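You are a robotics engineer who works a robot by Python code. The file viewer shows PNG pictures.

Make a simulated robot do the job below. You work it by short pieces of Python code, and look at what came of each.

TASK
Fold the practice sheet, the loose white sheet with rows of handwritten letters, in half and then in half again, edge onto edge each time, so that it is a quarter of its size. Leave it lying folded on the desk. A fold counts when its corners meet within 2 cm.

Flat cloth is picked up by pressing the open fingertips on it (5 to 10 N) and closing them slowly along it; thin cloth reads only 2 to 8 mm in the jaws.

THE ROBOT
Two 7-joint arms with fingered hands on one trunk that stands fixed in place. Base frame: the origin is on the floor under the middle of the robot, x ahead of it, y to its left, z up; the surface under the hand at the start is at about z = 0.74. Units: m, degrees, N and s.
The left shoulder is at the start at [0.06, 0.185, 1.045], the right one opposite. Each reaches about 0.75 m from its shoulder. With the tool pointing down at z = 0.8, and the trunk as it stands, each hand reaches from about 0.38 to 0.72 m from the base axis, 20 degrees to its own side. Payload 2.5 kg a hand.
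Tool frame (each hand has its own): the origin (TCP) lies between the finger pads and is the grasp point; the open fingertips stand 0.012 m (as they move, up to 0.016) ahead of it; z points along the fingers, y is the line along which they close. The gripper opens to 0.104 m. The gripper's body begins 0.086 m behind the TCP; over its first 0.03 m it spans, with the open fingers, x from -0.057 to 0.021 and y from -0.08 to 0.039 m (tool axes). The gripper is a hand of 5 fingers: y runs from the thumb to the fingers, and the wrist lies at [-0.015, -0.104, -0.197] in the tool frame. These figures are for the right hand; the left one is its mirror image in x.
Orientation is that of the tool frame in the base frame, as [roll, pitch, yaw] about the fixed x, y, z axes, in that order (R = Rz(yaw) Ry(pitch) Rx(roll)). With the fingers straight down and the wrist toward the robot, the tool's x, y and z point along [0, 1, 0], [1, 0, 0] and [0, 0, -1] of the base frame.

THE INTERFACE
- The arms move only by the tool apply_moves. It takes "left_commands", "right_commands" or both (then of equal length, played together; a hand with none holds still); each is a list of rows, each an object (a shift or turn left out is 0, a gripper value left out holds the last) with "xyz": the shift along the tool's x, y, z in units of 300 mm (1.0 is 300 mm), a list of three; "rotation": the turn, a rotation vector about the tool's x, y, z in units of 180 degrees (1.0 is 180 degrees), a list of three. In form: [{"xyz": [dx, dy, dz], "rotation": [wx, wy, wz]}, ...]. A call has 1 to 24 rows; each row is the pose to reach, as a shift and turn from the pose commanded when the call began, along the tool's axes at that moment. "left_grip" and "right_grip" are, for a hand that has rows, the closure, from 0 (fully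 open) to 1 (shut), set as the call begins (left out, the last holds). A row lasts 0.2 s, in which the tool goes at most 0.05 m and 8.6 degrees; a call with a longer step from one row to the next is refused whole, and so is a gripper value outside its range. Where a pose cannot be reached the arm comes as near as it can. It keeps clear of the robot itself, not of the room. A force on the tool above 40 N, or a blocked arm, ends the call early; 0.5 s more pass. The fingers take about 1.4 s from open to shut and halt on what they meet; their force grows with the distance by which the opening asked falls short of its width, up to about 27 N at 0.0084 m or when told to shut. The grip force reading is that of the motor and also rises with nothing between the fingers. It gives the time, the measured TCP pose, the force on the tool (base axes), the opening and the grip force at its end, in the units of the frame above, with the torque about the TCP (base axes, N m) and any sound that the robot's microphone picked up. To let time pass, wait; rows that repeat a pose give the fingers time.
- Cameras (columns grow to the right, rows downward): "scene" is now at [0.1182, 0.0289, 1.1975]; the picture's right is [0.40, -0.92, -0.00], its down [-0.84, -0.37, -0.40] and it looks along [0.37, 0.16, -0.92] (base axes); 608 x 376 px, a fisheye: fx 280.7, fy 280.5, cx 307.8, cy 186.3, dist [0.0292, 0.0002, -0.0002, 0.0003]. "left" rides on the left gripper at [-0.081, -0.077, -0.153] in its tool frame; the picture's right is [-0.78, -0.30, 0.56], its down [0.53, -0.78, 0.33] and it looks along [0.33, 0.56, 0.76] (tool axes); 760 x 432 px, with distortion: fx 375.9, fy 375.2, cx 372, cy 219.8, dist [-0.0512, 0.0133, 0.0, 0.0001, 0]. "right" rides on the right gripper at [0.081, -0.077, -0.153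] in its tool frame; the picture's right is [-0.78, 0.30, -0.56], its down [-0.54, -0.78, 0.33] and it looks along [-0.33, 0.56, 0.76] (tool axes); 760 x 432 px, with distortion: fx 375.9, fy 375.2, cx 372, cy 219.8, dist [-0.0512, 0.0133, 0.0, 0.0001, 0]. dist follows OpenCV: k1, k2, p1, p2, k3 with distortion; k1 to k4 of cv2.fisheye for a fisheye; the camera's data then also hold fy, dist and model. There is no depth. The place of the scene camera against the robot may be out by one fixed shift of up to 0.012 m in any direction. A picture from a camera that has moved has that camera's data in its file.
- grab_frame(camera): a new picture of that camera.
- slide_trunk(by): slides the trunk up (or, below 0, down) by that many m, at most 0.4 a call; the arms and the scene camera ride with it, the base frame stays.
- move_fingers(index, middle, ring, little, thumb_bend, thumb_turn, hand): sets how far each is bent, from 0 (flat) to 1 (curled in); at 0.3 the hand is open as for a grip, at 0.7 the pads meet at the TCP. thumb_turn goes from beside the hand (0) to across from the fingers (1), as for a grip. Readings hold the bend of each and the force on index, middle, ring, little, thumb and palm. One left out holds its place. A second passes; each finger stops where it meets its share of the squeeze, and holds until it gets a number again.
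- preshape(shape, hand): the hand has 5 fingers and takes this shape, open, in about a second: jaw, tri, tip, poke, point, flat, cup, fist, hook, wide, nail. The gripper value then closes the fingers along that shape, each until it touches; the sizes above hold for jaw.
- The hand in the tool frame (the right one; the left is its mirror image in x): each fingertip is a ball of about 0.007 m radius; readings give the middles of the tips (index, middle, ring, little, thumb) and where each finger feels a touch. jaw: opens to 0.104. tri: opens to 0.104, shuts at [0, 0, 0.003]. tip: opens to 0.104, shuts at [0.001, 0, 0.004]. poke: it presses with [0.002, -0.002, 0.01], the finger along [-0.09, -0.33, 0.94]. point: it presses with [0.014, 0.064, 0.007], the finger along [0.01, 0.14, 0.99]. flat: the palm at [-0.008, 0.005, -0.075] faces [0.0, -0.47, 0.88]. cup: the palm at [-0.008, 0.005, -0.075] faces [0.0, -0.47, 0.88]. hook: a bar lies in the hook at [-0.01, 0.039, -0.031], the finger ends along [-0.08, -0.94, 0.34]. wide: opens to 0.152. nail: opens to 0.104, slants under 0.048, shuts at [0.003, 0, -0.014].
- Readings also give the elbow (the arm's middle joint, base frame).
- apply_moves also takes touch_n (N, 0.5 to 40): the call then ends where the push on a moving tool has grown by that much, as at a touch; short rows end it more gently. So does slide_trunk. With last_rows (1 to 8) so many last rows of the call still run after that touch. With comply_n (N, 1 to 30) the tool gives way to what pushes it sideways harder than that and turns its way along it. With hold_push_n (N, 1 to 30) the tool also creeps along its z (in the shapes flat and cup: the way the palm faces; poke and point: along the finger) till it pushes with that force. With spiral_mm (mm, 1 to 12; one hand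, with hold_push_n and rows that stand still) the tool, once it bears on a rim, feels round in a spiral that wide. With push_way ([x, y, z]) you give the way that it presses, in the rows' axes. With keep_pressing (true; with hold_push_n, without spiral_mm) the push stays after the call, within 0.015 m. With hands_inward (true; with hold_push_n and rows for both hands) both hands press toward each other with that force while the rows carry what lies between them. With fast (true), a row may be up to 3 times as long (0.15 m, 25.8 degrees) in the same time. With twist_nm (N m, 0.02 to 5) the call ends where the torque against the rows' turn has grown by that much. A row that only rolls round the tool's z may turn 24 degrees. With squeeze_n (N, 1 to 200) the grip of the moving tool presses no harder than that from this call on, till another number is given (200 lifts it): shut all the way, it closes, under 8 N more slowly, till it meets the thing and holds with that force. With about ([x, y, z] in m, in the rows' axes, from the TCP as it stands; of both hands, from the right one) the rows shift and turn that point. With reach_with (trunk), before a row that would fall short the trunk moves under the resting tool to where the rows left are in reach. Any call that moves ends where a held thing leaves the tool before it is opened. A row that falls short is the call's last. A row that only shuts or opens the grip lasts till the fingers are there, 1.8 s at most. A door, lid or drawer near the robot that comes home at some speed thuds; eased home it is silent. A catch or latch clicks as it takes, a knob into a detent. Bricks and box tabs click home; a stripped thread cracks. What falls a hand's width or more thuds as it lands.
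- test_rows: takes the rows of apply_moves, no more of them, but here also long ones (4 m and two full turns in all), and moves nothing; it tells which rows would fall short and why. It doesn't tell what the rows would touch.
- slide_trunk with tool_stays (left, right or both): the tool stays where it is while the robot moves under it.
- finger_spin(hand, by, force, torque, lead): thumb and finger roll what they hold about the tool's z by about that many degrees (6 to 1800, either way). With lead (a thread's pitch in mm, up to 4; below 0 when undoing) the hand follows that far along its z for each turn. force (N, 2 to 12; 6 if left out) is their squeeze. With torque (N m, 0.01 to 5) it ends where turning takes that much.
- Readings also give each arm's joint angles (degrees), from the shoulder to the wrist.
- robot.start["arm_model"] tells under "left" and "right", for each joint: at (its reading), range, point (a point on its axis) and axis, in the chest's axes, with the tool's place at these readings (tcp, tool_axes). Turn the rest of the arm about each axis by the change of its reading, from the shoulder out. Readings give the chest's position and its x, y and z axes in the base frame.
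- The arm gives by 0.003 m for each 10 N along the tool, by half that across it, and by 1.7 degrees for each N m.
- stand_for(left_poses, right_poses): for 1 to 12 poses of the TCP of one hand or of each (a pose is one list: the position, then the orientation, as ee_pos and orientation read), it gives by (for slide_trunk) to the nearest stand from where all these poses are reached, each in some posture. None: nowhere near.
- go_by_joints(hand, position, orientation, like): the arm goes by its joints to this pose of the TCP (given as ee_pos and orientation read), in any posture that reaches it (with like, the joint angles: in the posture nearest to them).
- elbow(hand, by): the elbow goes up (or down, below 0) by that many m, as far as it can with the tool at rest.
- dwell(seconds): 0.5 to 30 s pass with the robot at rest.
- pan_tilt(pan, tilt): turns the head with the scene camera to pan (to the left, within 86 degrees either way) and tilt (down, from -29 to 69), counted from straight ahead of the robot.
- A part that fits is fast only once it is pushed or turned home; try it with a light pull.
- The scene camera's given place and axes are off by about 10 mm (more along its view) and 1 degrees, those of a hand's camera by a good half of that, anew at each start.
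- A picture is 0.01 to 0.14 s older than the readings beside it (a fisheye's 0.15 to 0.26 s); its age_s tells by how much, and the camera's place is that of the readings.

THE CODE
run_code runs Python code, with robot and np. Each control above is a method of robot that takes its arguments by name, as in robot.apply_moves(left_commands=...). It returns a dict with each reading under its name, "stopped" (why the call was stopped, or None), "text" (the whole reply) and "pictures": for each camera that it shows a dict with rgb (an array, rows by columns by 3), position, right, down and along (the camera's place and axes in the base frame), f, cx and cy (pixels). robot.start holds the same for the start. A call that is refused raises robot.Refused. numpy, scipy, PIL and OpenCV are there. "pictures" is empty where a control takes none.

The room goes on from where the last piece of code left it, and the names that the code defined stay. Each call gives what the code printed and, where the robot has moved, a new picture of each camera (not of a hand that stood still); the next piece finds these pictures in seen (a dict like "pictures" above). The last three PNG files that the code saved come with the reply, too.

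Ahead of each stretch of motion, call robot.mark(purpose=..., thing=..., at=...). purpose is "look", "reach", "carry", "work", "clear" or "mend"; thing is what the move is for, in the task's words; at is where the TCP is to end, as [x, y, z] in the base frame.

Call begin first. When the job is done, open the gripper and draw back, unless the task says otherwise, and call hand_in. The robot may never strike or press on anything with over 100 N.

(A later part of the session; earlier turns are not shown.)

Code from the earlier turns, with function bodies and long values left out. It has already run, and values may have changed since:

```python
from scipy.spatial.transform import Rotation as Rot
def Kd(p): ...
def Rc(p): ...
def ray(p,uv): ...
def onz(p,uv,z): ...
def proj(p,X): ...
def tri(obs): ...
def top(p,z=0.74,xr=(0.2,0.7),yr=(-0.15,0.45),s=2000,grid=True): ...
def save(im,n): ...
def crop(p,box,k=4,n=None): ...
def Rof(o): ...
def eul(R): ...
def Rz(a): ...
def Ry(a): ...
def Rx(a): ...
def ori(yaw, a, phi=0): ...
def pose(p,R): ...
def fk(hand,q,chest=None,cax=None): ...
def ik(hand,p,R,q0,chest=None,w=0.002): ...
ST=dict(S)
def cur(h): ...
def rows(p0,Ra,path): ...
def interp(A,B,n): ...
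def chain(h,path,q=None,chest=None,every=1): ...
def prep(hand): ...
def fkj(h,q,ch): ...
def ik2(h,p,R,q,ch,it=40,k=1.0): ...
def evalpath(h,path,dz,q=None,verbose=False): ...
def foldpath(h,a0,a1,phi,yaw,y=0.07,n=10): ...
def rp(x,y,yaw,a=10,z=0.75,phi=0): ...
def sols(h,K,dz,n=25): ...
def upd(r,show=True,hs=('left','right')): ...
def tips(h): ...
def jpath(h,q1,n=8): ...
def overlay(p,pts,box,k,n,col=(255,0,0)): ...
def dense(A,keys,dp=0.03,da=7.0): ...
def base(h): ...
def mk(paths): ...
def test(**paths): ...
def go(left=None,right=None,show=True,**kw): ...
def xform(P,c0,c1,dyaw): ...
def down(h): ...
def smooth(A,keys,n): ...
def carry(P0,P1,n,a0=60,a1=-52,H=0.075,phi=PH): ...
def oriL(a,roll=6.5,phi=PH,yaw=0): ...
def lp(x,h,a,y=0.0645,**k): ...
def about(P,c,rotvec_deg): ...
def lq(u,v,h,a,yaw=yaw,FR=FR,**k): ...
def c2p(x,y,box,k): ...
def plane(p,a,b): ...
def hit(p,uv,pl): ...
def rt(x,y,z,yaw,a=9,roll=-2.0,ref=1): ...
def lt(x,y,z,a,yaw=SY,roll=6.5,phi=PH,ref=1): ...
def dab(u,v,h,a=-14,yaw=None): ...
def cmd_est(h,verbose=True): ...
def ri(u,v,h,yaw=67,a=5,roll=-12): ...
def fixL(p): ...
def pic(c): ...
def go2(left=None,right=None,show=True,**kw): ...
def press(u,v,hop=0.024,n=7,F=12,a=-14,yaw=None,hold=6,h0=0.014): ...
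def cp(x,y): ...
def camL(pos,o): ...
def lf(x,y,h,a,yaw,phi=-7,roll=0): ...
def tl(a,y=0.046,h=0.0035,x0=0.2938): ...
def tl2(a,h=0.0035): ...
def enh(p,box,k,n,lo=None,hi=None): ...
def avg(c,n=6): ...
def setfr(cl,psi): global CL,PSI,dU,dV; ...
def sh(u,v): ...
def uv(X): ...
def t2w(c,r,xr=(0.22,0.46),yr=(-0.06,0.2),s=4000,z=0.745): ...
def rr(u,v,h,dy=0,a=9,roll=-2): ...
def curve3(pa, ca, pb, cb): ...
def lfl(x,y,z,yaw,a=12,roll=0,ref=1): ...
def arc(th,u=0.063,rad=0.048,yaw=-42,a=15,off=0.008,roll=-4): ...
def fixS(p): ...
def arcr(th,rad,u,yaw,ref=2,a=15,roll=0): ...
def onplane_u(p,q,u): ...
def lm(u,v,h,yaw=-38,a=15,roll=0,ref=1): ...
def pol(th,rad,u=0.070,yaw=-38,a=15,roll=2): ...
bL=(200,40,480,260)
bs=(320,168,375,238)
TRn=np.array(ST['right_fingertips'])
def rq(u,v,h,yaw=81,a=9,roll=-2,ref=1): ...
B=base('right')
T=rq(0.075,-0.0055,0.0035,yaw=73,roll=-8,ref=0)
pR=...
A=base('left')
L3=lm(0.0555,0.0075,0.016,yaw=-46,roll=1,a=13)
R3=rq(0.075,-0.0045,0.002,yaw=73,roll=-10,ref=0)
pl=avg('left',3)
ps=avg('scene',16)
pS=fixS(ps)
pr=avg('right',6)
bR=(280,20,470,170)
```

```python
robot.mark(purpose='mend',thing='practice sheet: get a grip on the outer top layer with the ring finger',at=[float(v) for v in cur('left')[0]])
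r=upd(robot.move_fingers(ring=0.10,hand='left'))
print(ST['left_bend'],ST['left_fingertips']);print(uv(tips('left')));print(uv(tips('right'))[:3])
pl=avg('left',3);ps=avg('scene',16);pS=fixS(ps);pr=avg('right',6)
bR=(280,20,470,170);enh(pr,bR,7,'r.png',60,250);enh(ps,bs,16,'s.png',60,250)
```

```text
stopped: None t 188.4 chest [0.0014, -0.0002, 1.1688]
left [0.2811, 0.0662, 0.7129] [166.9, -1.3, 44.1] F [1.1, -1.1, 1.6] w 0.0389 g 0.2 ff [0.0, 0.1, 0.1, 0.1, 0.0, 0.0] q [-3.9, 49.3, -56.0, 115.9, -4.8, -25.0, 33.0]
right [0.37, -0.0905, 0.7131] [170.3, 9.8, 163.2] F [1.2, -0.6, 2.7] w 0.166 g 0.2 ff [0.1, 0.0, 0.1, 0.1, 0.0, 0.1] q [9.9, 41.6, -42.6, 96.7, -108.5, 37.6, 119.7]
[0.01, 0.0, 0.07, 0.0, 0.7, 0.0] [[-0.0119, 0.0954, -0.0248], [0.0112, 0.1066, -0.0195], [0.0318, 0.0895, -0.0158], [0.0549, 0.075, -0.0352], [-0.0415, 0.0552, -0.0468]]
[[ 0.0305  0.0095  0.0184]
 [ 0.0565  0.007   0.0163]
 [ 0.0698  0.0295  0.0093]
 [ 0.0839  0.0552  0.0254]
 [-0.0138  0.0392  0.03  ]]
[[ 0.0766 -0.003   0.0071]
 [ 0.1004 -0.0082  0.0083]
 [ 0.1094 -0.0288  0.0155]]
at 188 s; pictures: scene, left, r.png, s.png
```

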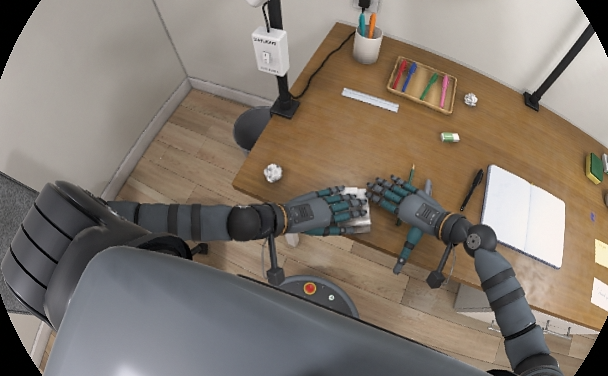

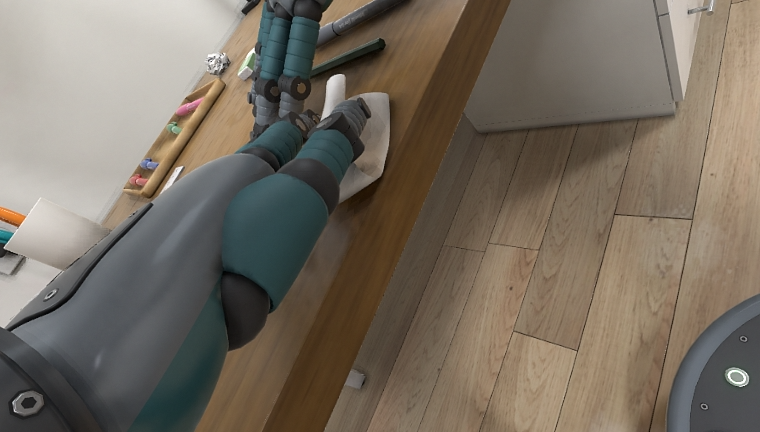

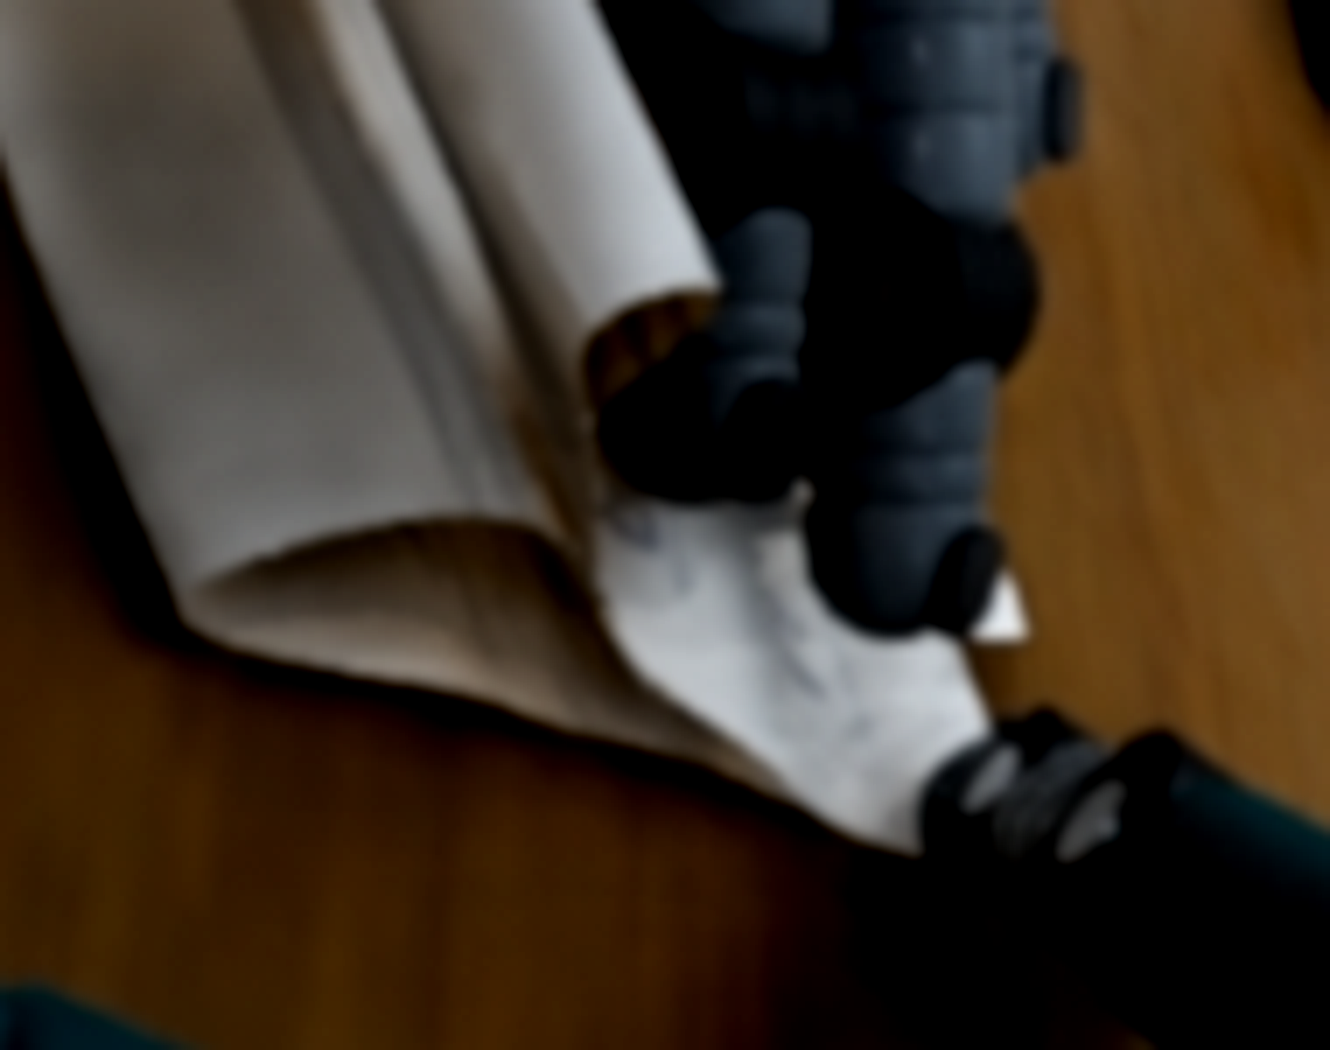

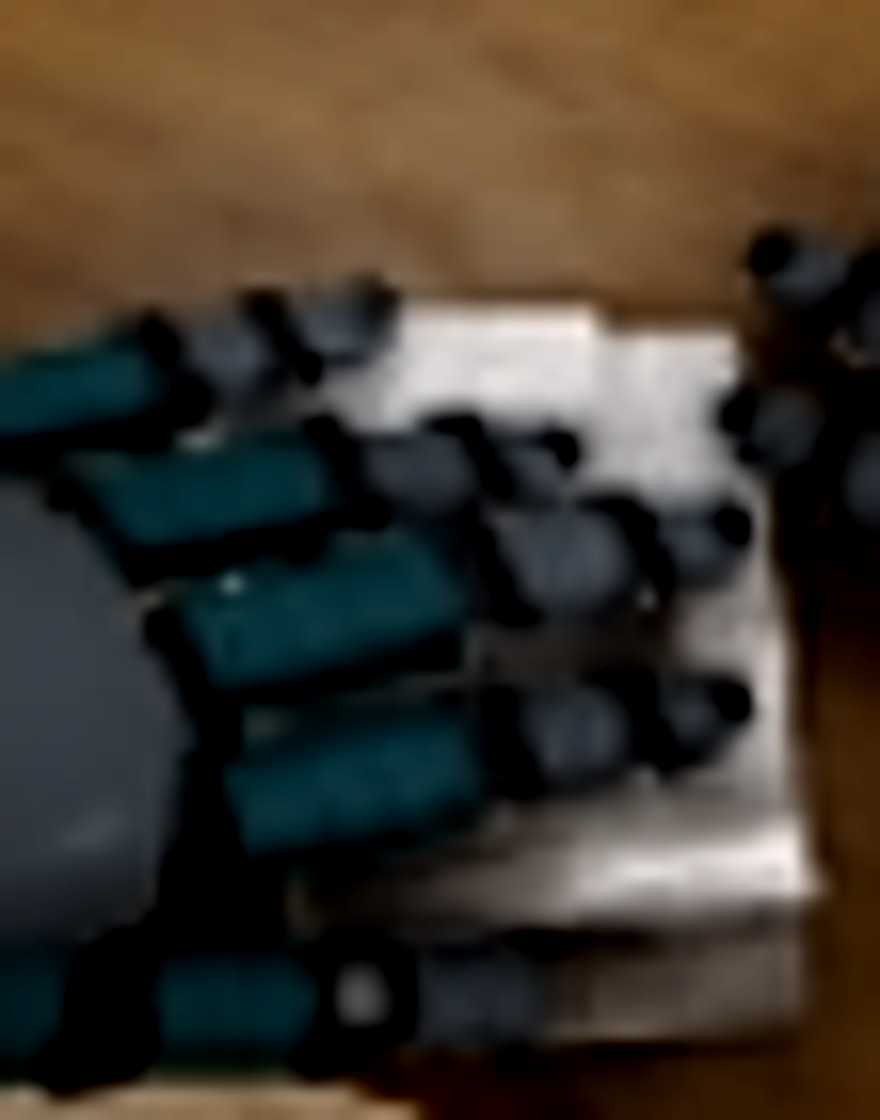

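```python
TLF=np.array(ST['left_fingertips'])
A=base('left');X0=uv(A[0]+TLF@A[1].T);print(X0[2])
h0=X0[2,2]-0.0007
L4=lm(X0[2,0]-0.003,X0[2,1]-0.0165,h0,yaw=-66,roll=1,a=15,ref=2)
pth=smooth(A,[L4],7)
for P in pth: print(np.round(uv(P[0]+TLF@P[1].T),3).tolist())
test(left=pth)
robot.mark(purpose='work',thing='practice sheet: draw the top corner onto the lower corner',at=[float(v) for v in L4[0]])
r=go2(left=pth)
print(uv(tips('right'))[:3]);print(uv(tips('left')))
pl=avg('left',3);ps=avg('scene',16);pS=fixS(ps);pr=avg('right',6)
bR=(280,10,470,160);enh(pr,bR,7,'r.png',40,250);enh(ps,bs,16,'s.png',60,250);crop(pl,bL,4,'l.png');
```

```text
[0.0688 0.0299 0.0089]
[[0.029, 0.009, 0.018], [0.055, 0.006, 0.016], [0.069, 0.028, 0.009], [0.084, 0.053, 0.025], [-0.014, 0.041, 0.03]]
[[0.028, 0.009, 0.018], [0.053, 0.004, 0.016], [0.069, 0.025, 0.009], [0.085, 0.05, 0.025], [-0.014, 0.042, 0.03]]
[[0.026, 0.008, 0.018], [0.052, 0.002, 0.016], [0.068, 0.022, 0.009], [0.086, 0.046, 0.024], [-0.013, 0.044, 0.029]]
[[0.025, 0.008, 0.018], [0.05, 0.0, 0.016], [0.068, 0.019, 0.008], [0.087, 0.042, 0.024], [-0.012, 0.046, 0.029]]
[[0.024, 0.008, 0.018], [0.048, -0.001, 0.016], [0.067, 0.017, 0.008], [0.087, 0.038, 0.024], [-0.011, 0.048, 0.029]]
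[[0.023, 0.008, 0.018], [0.047, -0.002, 0.016], [0.066, 0.015, 0.008], [0.088, 0.035, 0.024], [-0.01, 0.05, 0.028]]
[[0.022, 0.009, 0.018], [0.046, -0.003, 0.016], [0.066, 0.013, 0.008], [0.088, 0.033, 0.024], [-0.009, 0.052, 0.028]]
every row is in reach
left fingertips at the last pose, as now bent (base frame): [[0.325, -0.01, 0.758], [0.351, -0.011, 0.756], [0.364, 0.011, 0.748], [0.377, 0.038, 0.763], [0.28, 0.018, 0.768]]
stopped: None t 190.3 chest [0.0019, 0.0001, 1.1688]
left [0.3025, 0.0754, 0.709] [164.5, -1.3, 24.2] F [0.7, 1.7, 1.8] w 0.0395 g 0.1 ff [0.0, 0.0, 0.1, 0.0, 0.0, 0.0] q [34.7, 56.0, -92.9, 104.8, 20.7, -3.0, 18.8]
[[ 0.0767 -0.0031  0.0072]
 [ 0.1005 -0.0083  0.0084]
 [ 0.1095 -0.0288  0.0156]]
[[ 0.0232  0.01    0.0181]
 [ 0.0468 -0.0013  0.0165]
 [ 0.0669  0.0155  0.0064]
 [ 0.089   0.035   0.0242]
 [-0.0085  0.0529  0.0289]]
at 190 s; pictures: scene, left, r.png, s.png, l.png
```

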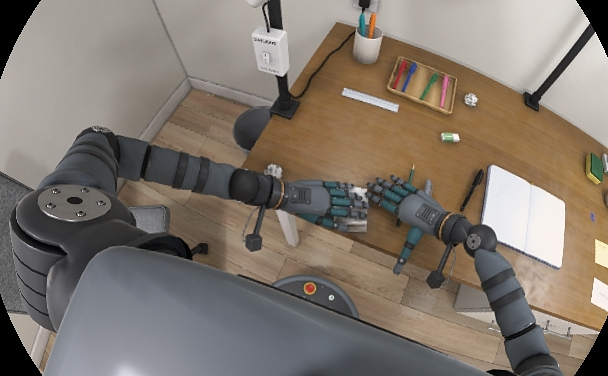

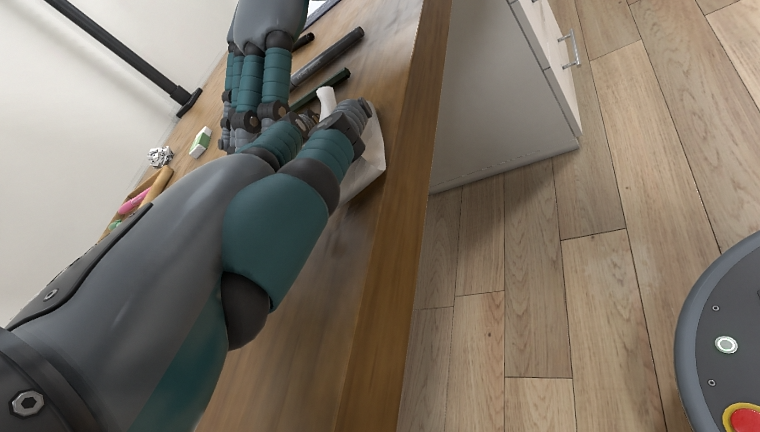

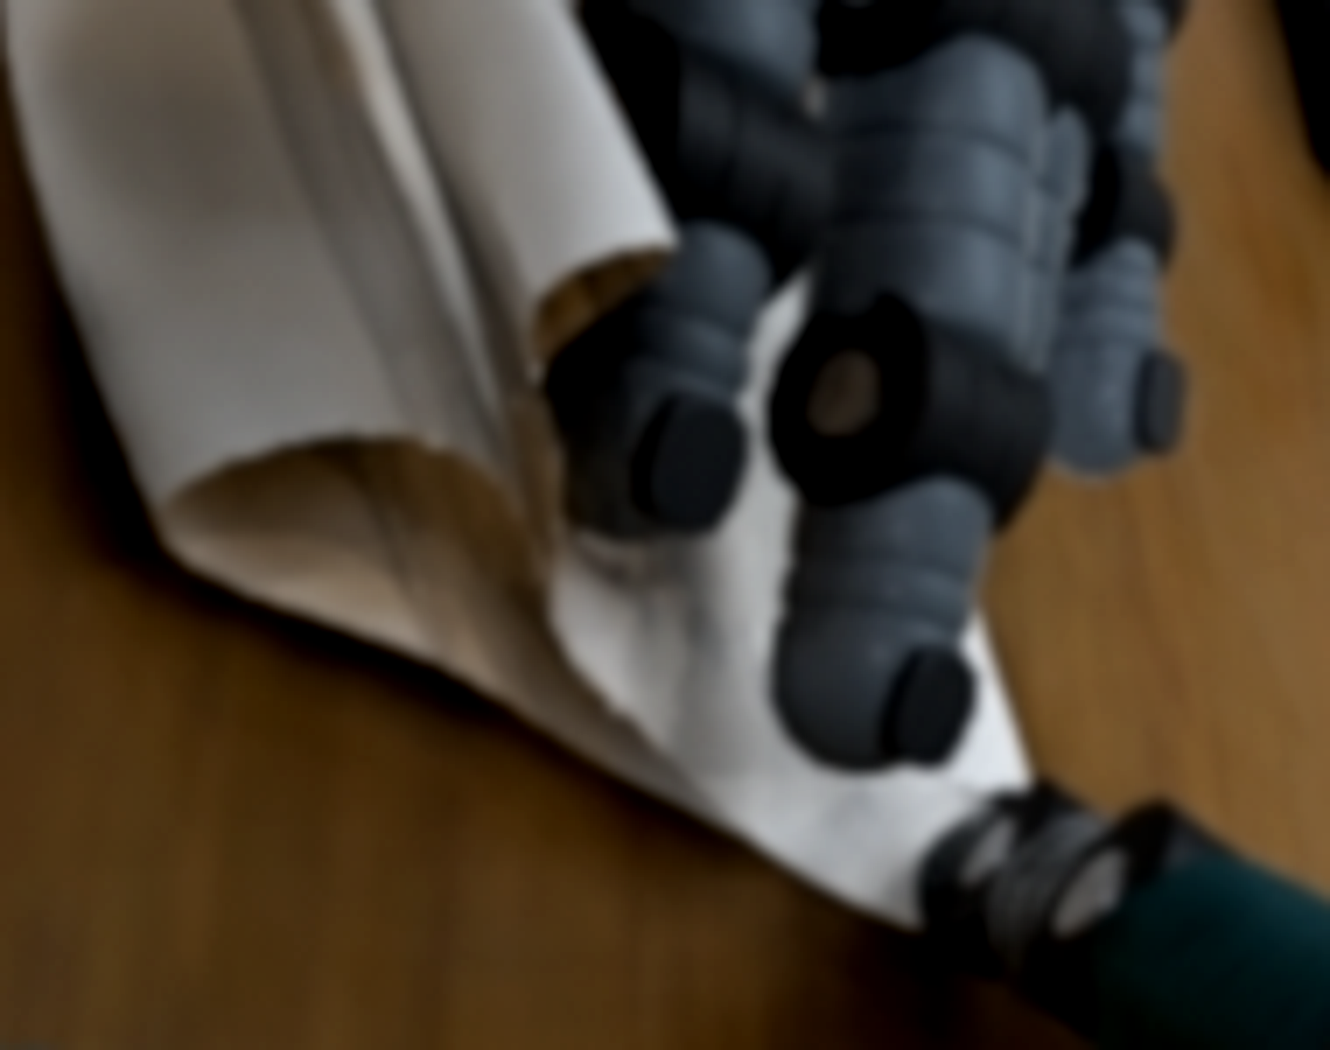

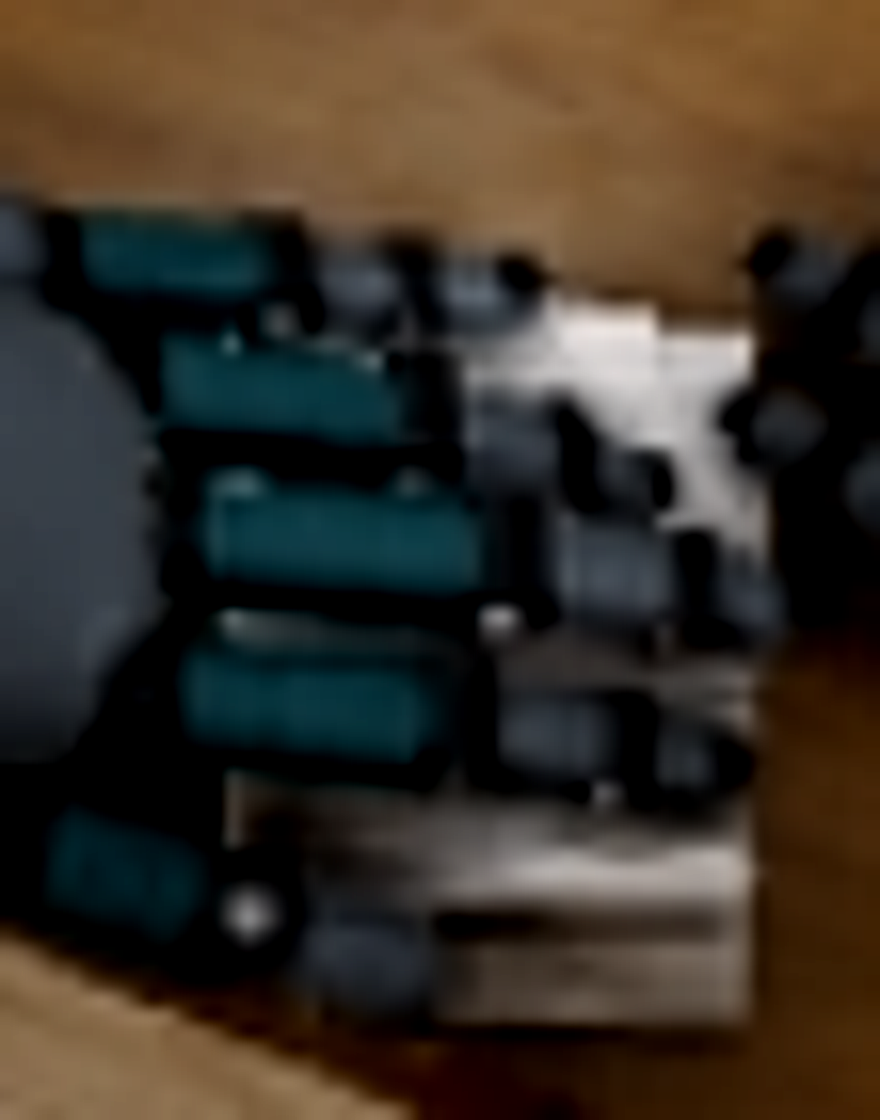

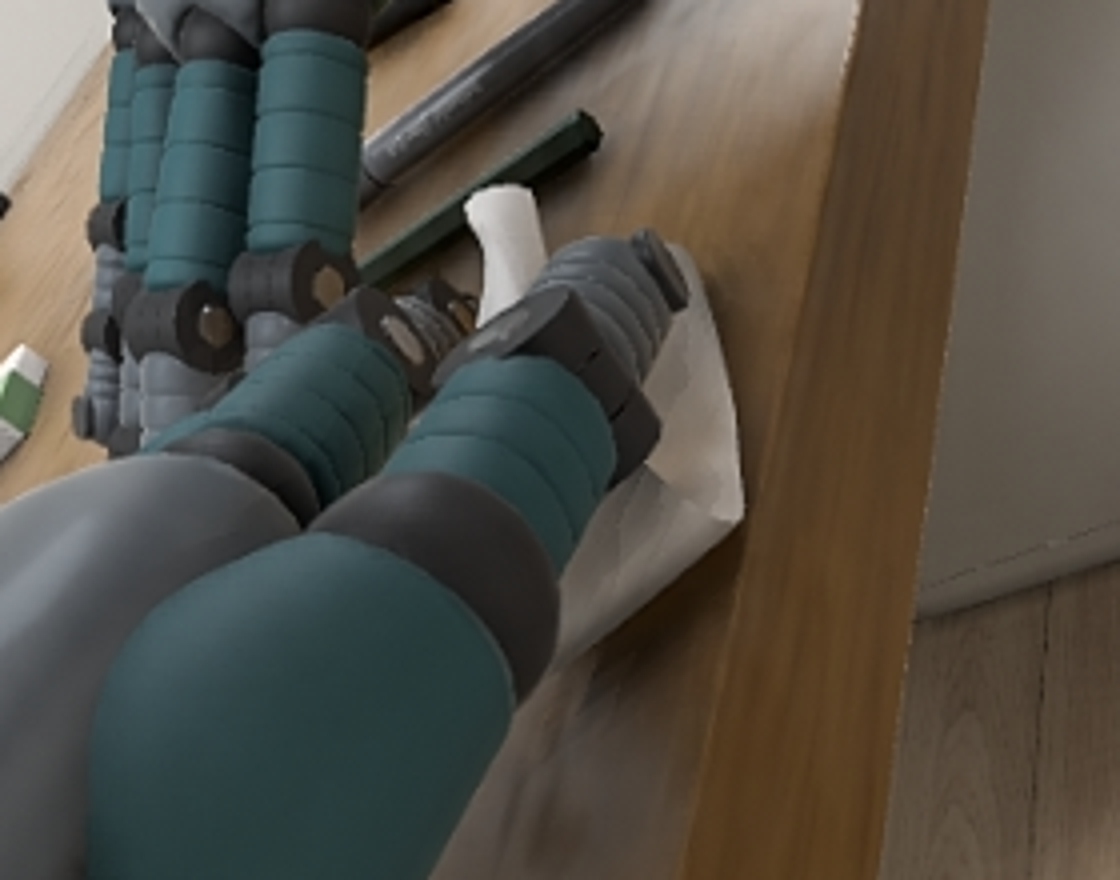

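```python
print('apex left cam',np.round(uv(onz(pl,[c2p(*q,bL,4) for q in [(742,518),(680,570),(620,620),(560,670)]],0.7435)),3).tolist())
print('scene',np.round(uv(onz(pS,[c2p(*q,bs,16) for q in [(232,800),(660,305),(755,330),(750,1020),(440,1022),(770,520)]],0.743)),3).tolist())
TRn=np.array(ST['right_fingertips'])
B=base('right');print(uv(B[0]+TRn@B[1].T)[:2])
T=rq(0.086,0.0145,0.003,yaw=78,roll=-10,ref=0)
pR=[rq(0.077,-0.003,0.009,yaw=73,roll=-10,ref=0),rq(0.079,-0.001,0.016,yaw=74,roll=-10,ref=0),rq(0.084,0.008,0.019,yaw=76,roll=-10,ref=0),rq(0.086,0.0145,0.015,yaw=78,roll=-10,ref=0),rq(0.086,0.0145,0.008,yaw=78,roll=-10,ref=0),T,T]
def seg_d(P,Q,TLs):
    # least distance between the distal 45 mm of right index/middle and left fingertips' distal parts
    out=[]
    for i in (0,1):
        a=P[0]+P[1]@TRn[i];d=-P[1]@np.array([0,0.74,0.67]);pts=a+np.outer(np.linspace(0,0.05,11),d)
        for j in range(4):
            b=Q[0]+Q[1]@TLs[j];e=-Q[1]@np.array([0,0.81,0.58]);q=b+np.outer(np.linspace(0,0.05,11),e)
            out.append(np.linalg.norm(pts[:,None]-q[None],axis=2).min())
    return np.round(out,3)
for P in pR: print(seg_d(P,cur('left'),np.array(ST['left_fingertips'])))
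```

```text
apex left cam [[-0.006, 0.063, 0.004], [0.004, 0.065, 0.004], [0.013, 0.066, 0.004], [0.023, 0.067, 0.004]]
scene [[0.021, 0.071, 0.003], [0.095, 0.01, 0.003], [0.092, -0.004, 0.003], [-0.009, 0.002, 0.003], [-0.01, 0.044, 0.003], [0.063, -0.004, 0.003]]
[[ 0.077  -0.0038  0.0044]
 [ 0.1008 -0.0091  0.0056]]
[0.048 0.023 0.021 0.043 0.069 0.045 0.041 0.047]
[0.05  0.026 0.023 0.038 0.072 0.048 0.043 0.044]
[0.051 0.029 0.022 0.028 0.073 0.05  0.044 0.037]
[0.05  0.027 0.02  0.023 0.072 0.048 0.042 0.033]
[0.047 0.024 0.017 0.026 0.069 0.045 0.039 0.035]
[0.046 0.021 0.016 0.03  0.068 0.043 0.038 0.037]
[0.046 0.021 0.016 0.03  0.068 0.043 0.038 0.037]
at 190 s; pictures: none, as the robot has not moved
```

```python
def RQ(u,v,h,yaw): return rq(u,v,h,yaw=yaw,roll=-10,ref=0)
T=RQ(0.0875,0.0145,0.003,86)
pR=[RQ(0.077,-0.003,0.009,73),RQ(0.080,-0.001,0.016,76),RQ(0.085,0.008,0.019,81),RQ(0.0875,0.0145,0.015,85),RQ(0.0875,0.0145,0.008,86),T,T]
print(seg_d(T,cur('left'),np.array(ST['left_fingertips'])))
robot.mark(purpose='reach',thing='practice sheet: hold the top corner',at=[float(v) for v in T[0]])
r=go2(right=pR)
print(uv(tips('right'))[:3]);print(uv(tips('left')))
pl=avg('left',3);ps=avg('scene',16);pS=fixS(ps);pr=avg('right',6)
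bR=(270,20,460,190);enh(pr,bR,6,'r.png',40,250);enh(ps,bs,16,'s.png',60,250)
```

```text
[0.052 0.027 0.018 0.03  0.074 0.049 0.04  0.036]
stopped: stopped in row 4 (right hand): the held thing left the tool; the commanded pose is now the measured one t 191.4 chest [0.0016, -0.0003, 1.1687]
right [0.3793, -0.0842, 0.7246] [171.1, 9.7, 168.7] F [0.1, 0.1, 0.0] w 0.1648 g 0.0 ff [0.0, 0.0, 0.1, 0.1, 0.0, 0.1] q [15.2, 40.4, -44.2, 95.0, -104.9, 43.4, 115.5]
stopped: None t 192.7 chest [0.0019, -0.0001, 1.1688]
right [0.3965, -0.0699, 0.7119] [170.1, 10.0, 176.0] F [-1.1, -2.8, 5.0] w 0.1659 g 0.1 ff [0.0, 0.0, 0.0, 0.0, 0.0, 0.0] q [20.8, 34.7, -45.7, 84.1, -96.8, 48.7, 101.2]
[[ 0.09    0.0136  0.0066]
 [ 0.1142  0.0139  0.0075]
 [ 0.1275 -0.0041  0.0147]]
[[ 0.0229  0.0089  0.0184]
 [ 0.0465 -0.0024  0.0168]
 [ 0.0666  0.0143  0.0067]
 [ 0.0887  0.0339  0.0244]
 [-0.0088  0.0518  0.029 ]]
at 193 s; pictures: scene, right, r.png, s.png
```

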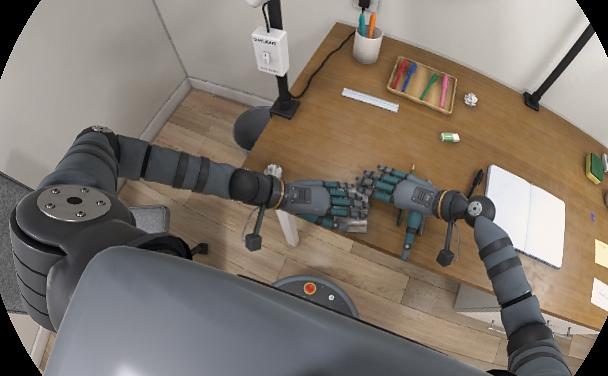

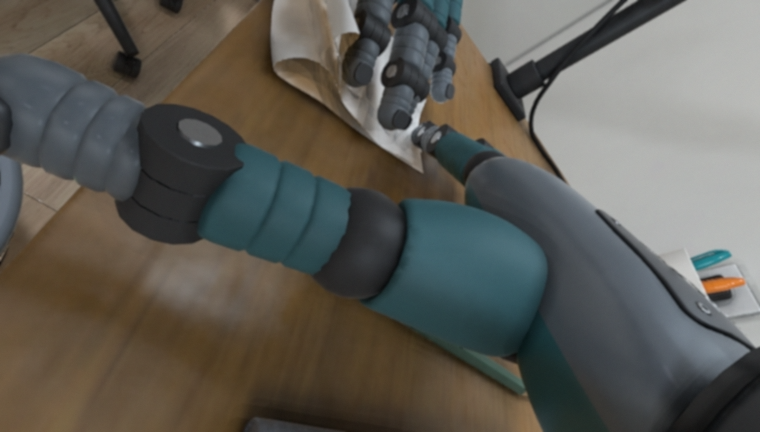

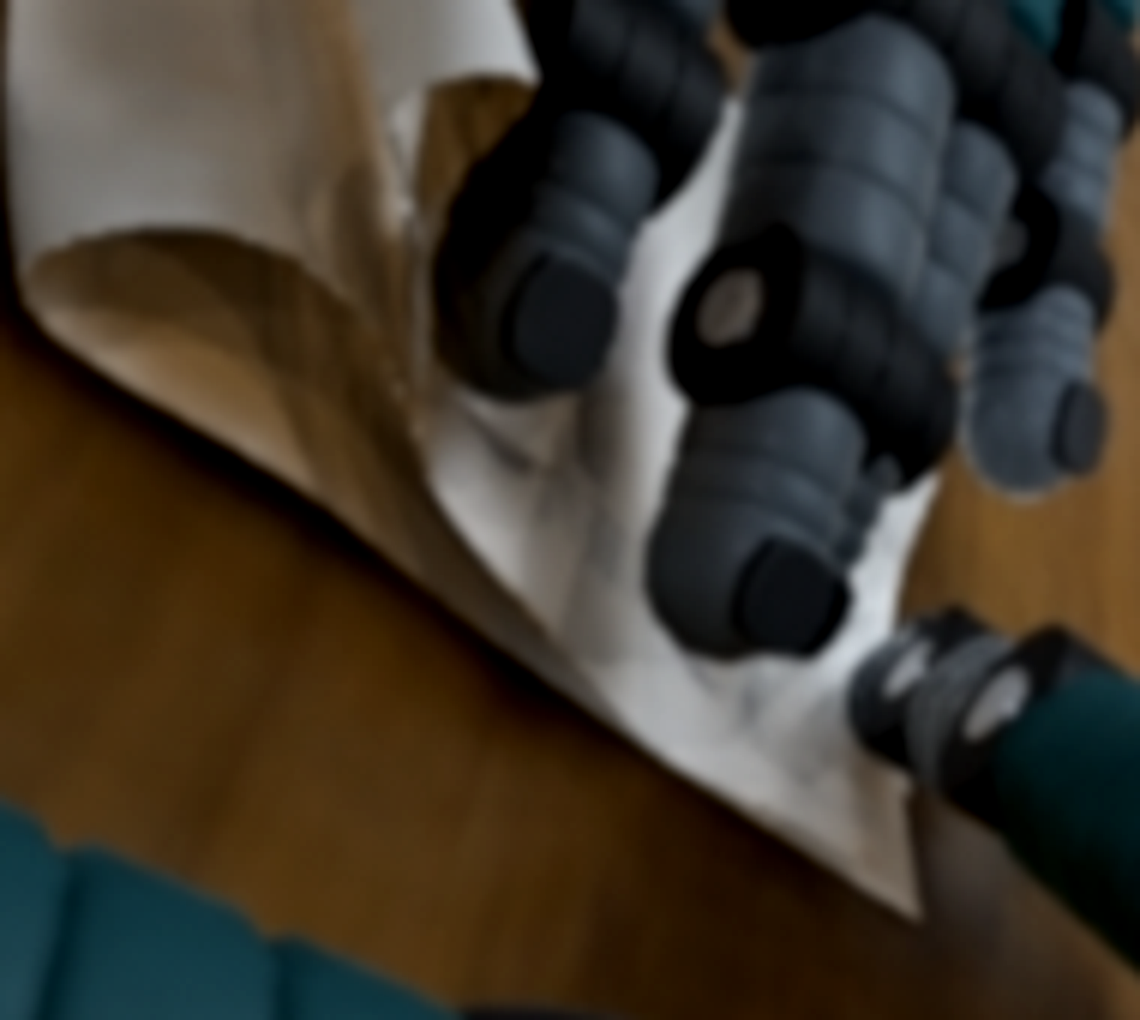

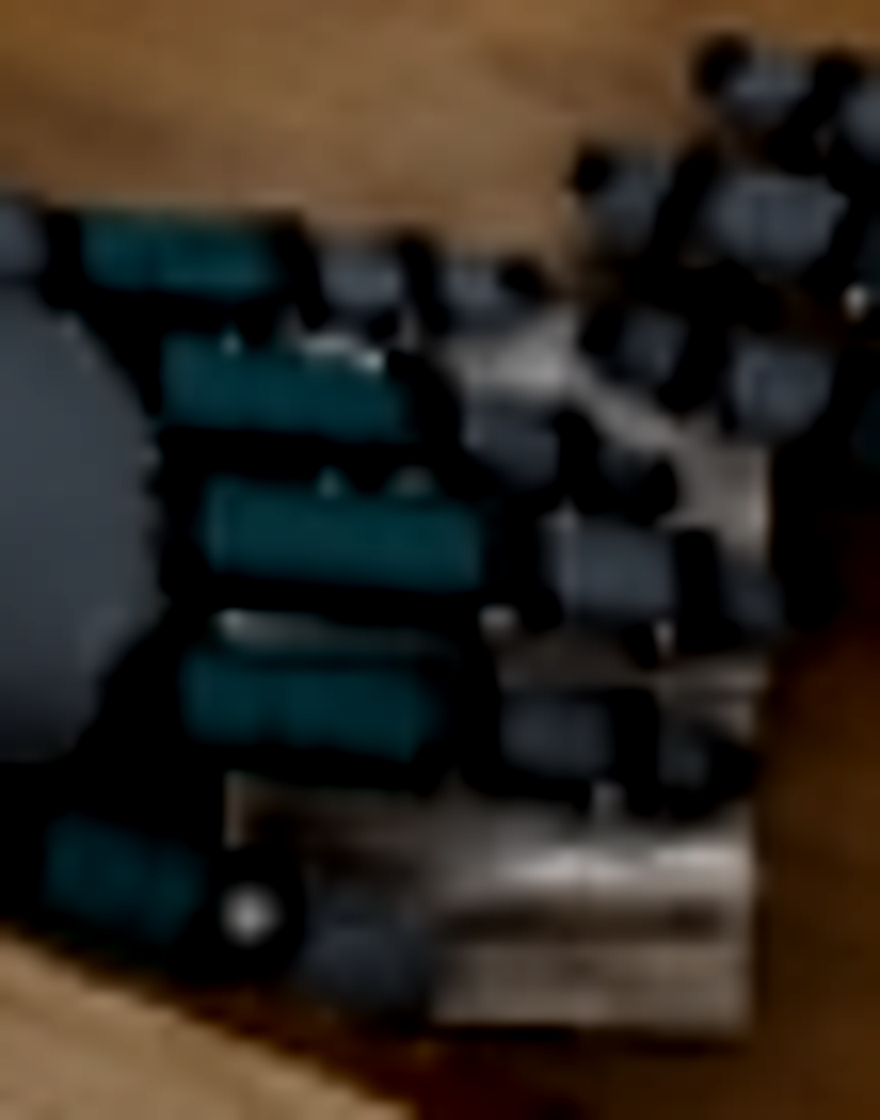

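```python
robot.mark(purpose='reach',thing='practice sheet: second fold line at the first crease',at=[float(v) for v in lm(0.030,0.057,0.02,yaw=-39,a=13)[0]])
r=upd(robot.move_fingers(ring=0.0,hand='left'),hs=['left'])
TLF=np.array(ST['left_fingertips']);print(TLF,ST['left_bend'])
A=base('left')
keys=[lm(0.041,0.025,0.020,yaw=-56,a=14,roll=2),lm(0.033,0.048,0.021,yaw=-44,a=13,roll=3),lm(0.030,0.056,0.019,yaw=-39,a=13,roll=4)]
pth=smooth(A,keys,8)
for P in pth: print(np.round(uv(P[0]+TLF@P[1].T),3).tolist())
r=go2(left=pth)
print(uv(tips('right'))[:3]);print(uv(tips('left')))
pl=avg('left',3);ps=avg('scene',16);pS=fixS(ps);pr=avg('right',6)
bR=(250,0,470,190);enh(pr,bR,6,'r.png',40,250);bs=(310,168,375,238);enh(ps,bs,16,'s.png',60,250);crop(pl,bL,4,'l.png');
```

```text
stopped: None t 193.6 chest [0.0021, 0.0001, 1.1688]
left [0.3012, 0.0754, 0.7089] [164.6, -1.2, 24.1] F [-0.5, -0.2, 1.0] w 0.0398 g 0.1 ff [0.1, 0.0, 0.1, 0.1, 0.0, 0.1] q [34.9, 55.9, -93.2, 104.7, 20.7, -3.0, 18.9]
[[-0.0119  0.0954 -0.0248]
 [ 0.0112  0.1066 -0.0195]
 [ 0.0333  0.0971 -0.0239]
 [ 0.0549  0.075  -0.0352]
 [-0.0417  0.056  -0.0476]] [0.01, 0.0, 0.0, 0.0, 0.7, 0.0]
[[0.021, 0.015, 0.019], [0.045, 0.004, 0.017], [0.066, 0.016, 0.019], [0.085, 0.042, 0.025], [-0.013, 0.056, 0.03]]
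[[0.019, 0.022, 0.02], [0.043, 0.013, 0.018], [0.064, 0.027, 0.021], [0.082, 0.053, 0.027], [-0.017, 0.062, 0.031]]
[[0.016, 0.031, 0.021], [0.041, 0.024, 0.02], [0.061, 0.038, 0.023], [0.077, 0.066, 0.029], [-0.022, 0.068, 0.033]]
[[0.013, 0.038, 0.023], [0.039, 0.033, 0.021], [0.057, 0.049, 0.024], [0.071, 0.078, 0.03], [-0.028, 0.072, 0.034]]
[[0.01, 0.044, 0.023], [0.036, 0.041, 0.022], [0.053, 0.058, 0.025], [0.065, 0.088, 0.031], [-0.033, 0.075, 0.035]]
[[0.007, 0.049, 0.023], [0.033, 0.047, 0.021], [0.049, 0.065, 0.024], [0.059, 0.096, 0.032], [-0.038, 0.077, 0.034]]
[[0.005, 0.053, 0.021], [0.031, 0.052, 0.02], [0.046, 0.071, 0.024], [0.055, 0.102, 0.031], [-0.042, 0.078, 0.033]]
[[0.004, 0.055, 0.02], [0.03, 0.056, 0.019], [0.044, 0.076, 0.023], [0.051, 0.107, 0.03], [-0.044, 0.079, 0.031]]
stopped: None t 195.6 chest [0.0026, -0.0003, 1.1693]
left [0.2319, 0.0924, 0.7162] [166.5, -4.1, 51.3] F [1.5, -1.7, 1.4] w 0.0395 g 0.1 ff [0.1, 0.0, 0.0, 0.1, 0.1, 0.0] q [-32.8, 43.8, -34.9, 121.7, -19.1, -22.7, 31.2]
[[ 0.0872  0.0149  0.0068]
 [ 0.1124  0.0162  0.0068]
 [ 0.1257 -0.0018  0.014 ]]
[[ 0.0028  0.0534  0.0231]
 [ 0.0293  0.0555  0.0207]
 [ 0.0436  0.0746  0.0245]
 [ 0.05    0.1065  0.0317]
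 [-0.0438  0.0777  0.0317]]
at 196 s; pictures: scene, left, r.png, s.png, l.png
```

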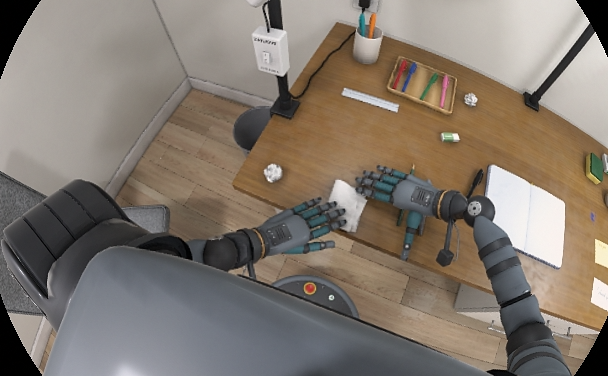

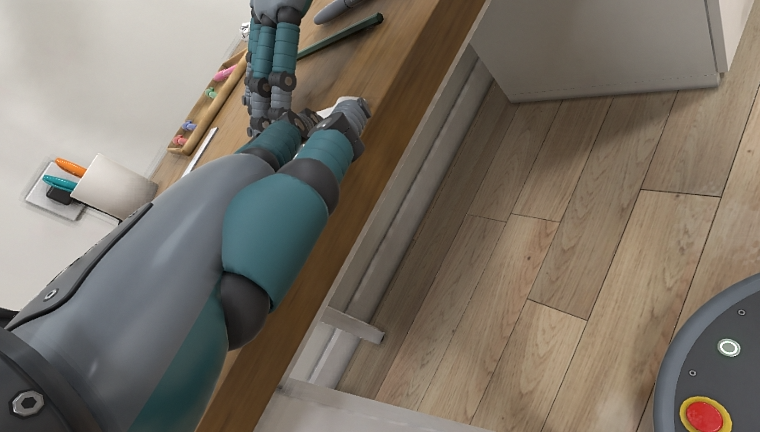

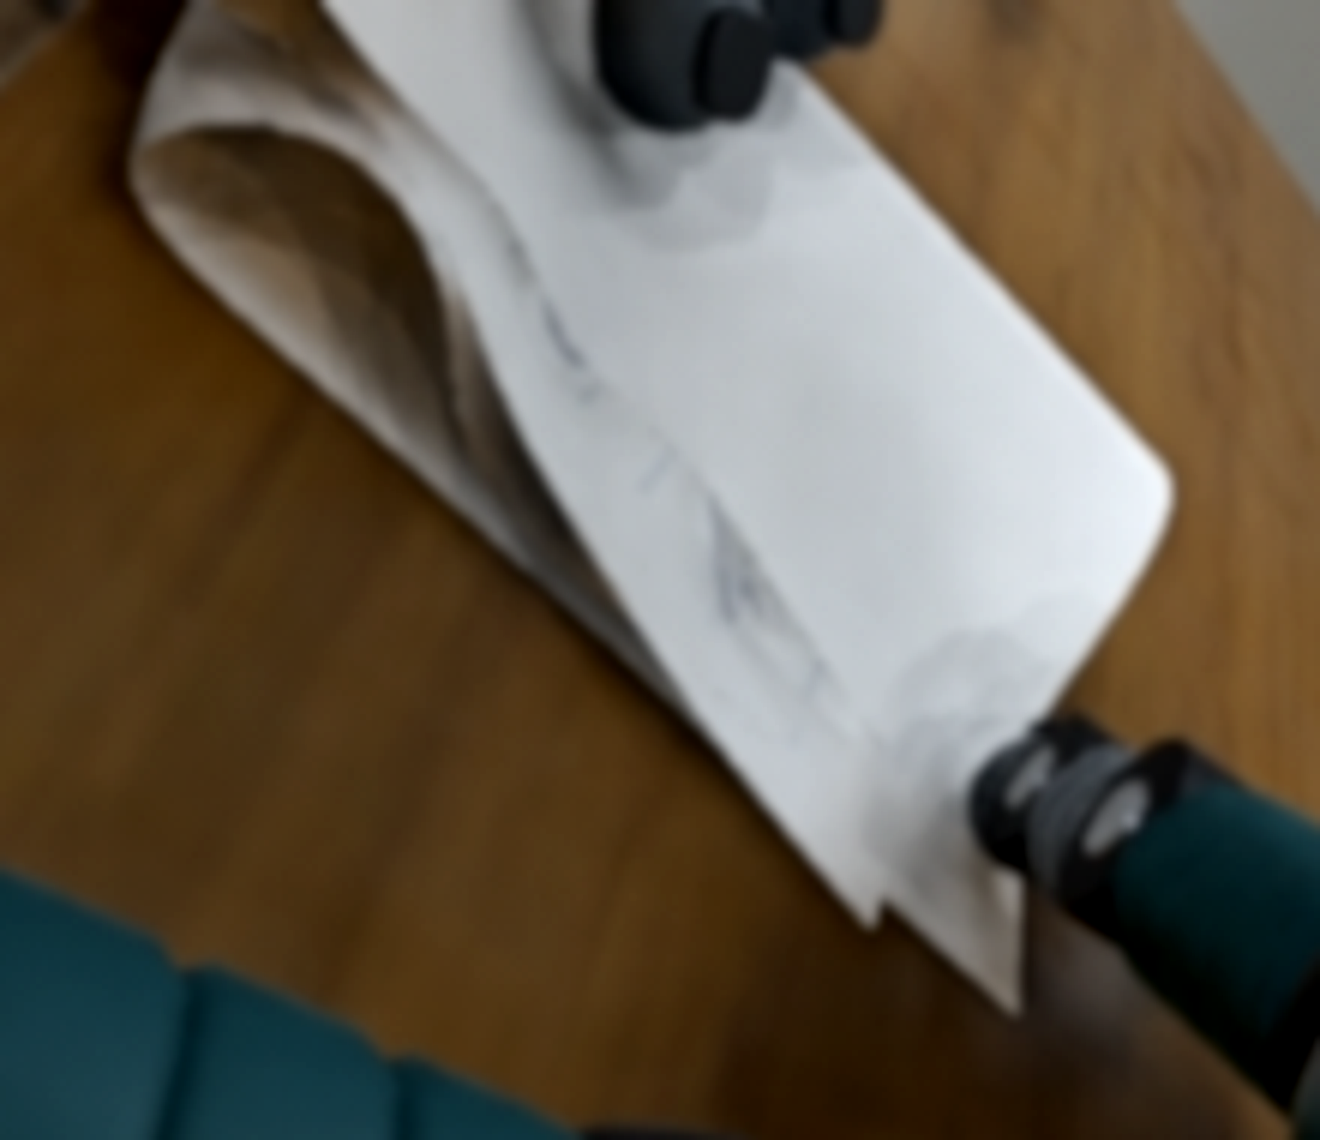

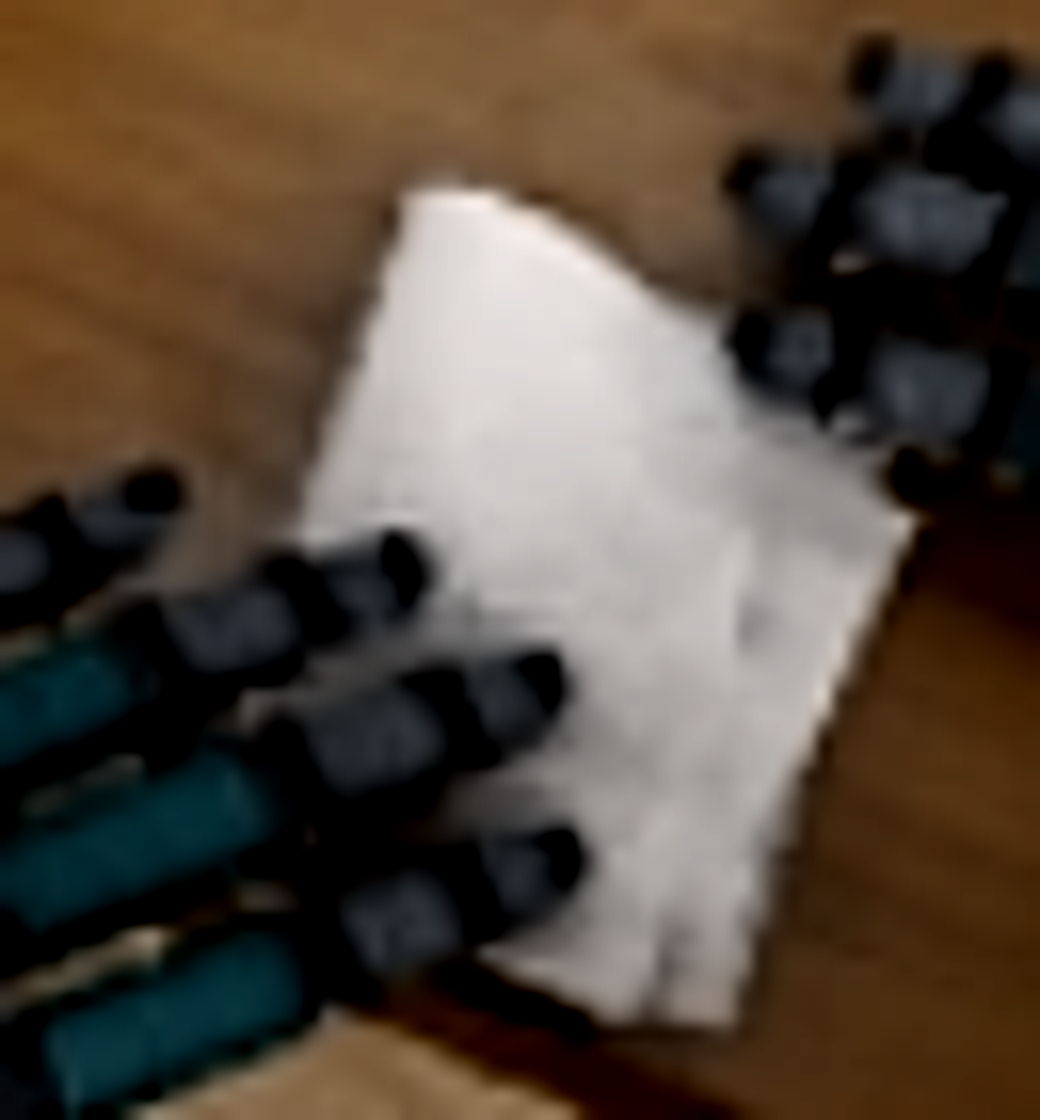

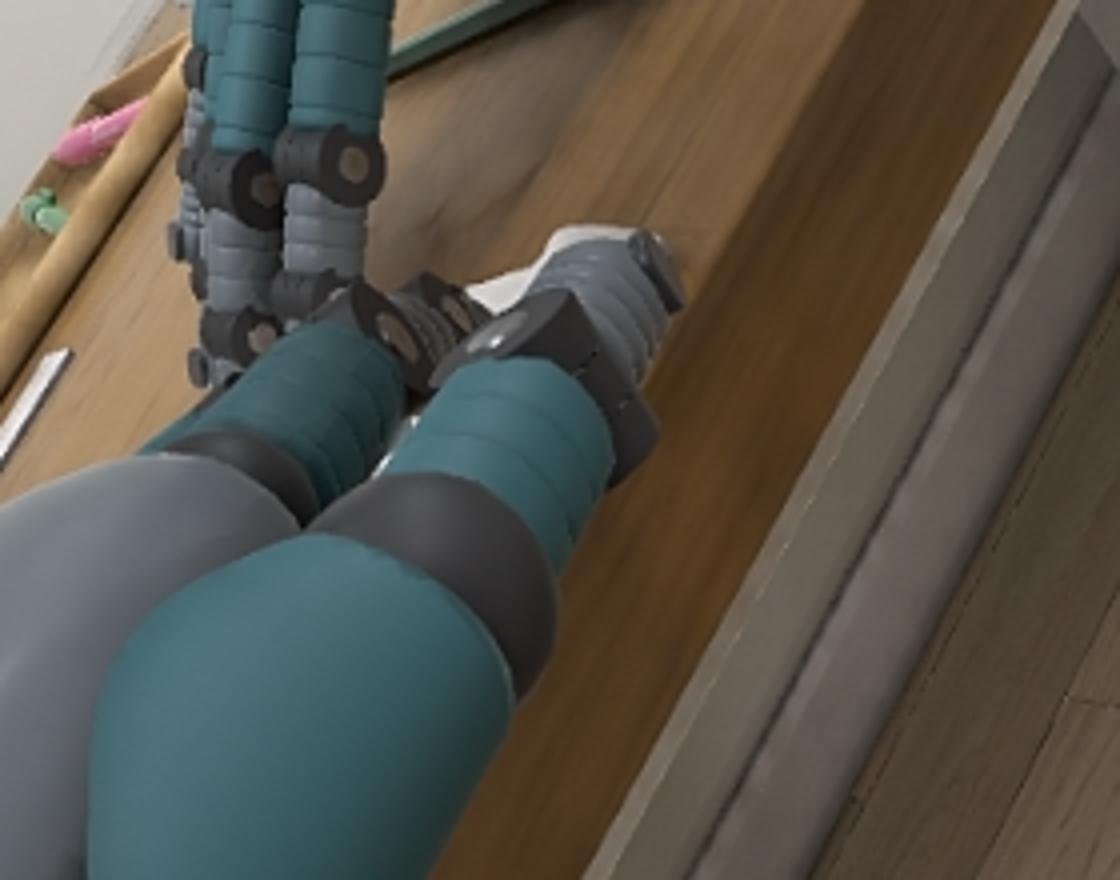

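```python
save(top(pS,0.75,(0.24,0.42),(-0.06,0.12),5500),'s.png')
print(tips('left'),tips('right')[:2])
for nm,a,b in [('UL',(875,932),(925,515)),('CR',(130,180),(735,1025)),('apex far',(1170,480),(450,187))]:
    X,e=tri([(pr,c2p(*a,bR,6)),(pS,c2p(*b,bs,16))]);print(nm,X,e)
print('LR',onz(pr,[c2p(1020,1018,bR,6)],0.7405))
print('lower edge',onz(pr,[c2p(*q,bR,6) for q in [(190,278),(400,460),(660,695),(890,905)]],0.7405))
print(pr['position'])
```

```text
[[0.2905 0.0249 0.7631]
 [0.3143 0.0367 0.7607]
 [0.3203 0.0598 0.7645]
 [0.3143 0.0918 0.7717]
 [0.2381 0.0299 0.7717]] [[0.3831 0.0207 0.7468]
 [0.406  0.0314 0.7468]]
UL [ 0.3704 -0.0058  0.7376] [array([-0.6, -0.4]), array([ 0.1, -0.1])]
CR [ 0.2881 -0.0064  0.7398] [array([3.4, 1.7]), array([-0.2,  0.7])]
apex far [0.3829 0.0726 0.757 ] [array([-2.1, -1.4]), array([ 0.4, -0.6])]
LR [[ 0.3879 -0.0032  0.7405]]
lower edge [[ 0.2935 -0.0123  0.7405]
 [ 0.3128 -0.01    0.7405]
 [ 0.3406 -0.0077  0.7405]
 [ 0.3695 -0.0054  0.7405]]
[ 0.2842 -0.1635  0.8341]
at 196 s; pictures: s.png
```

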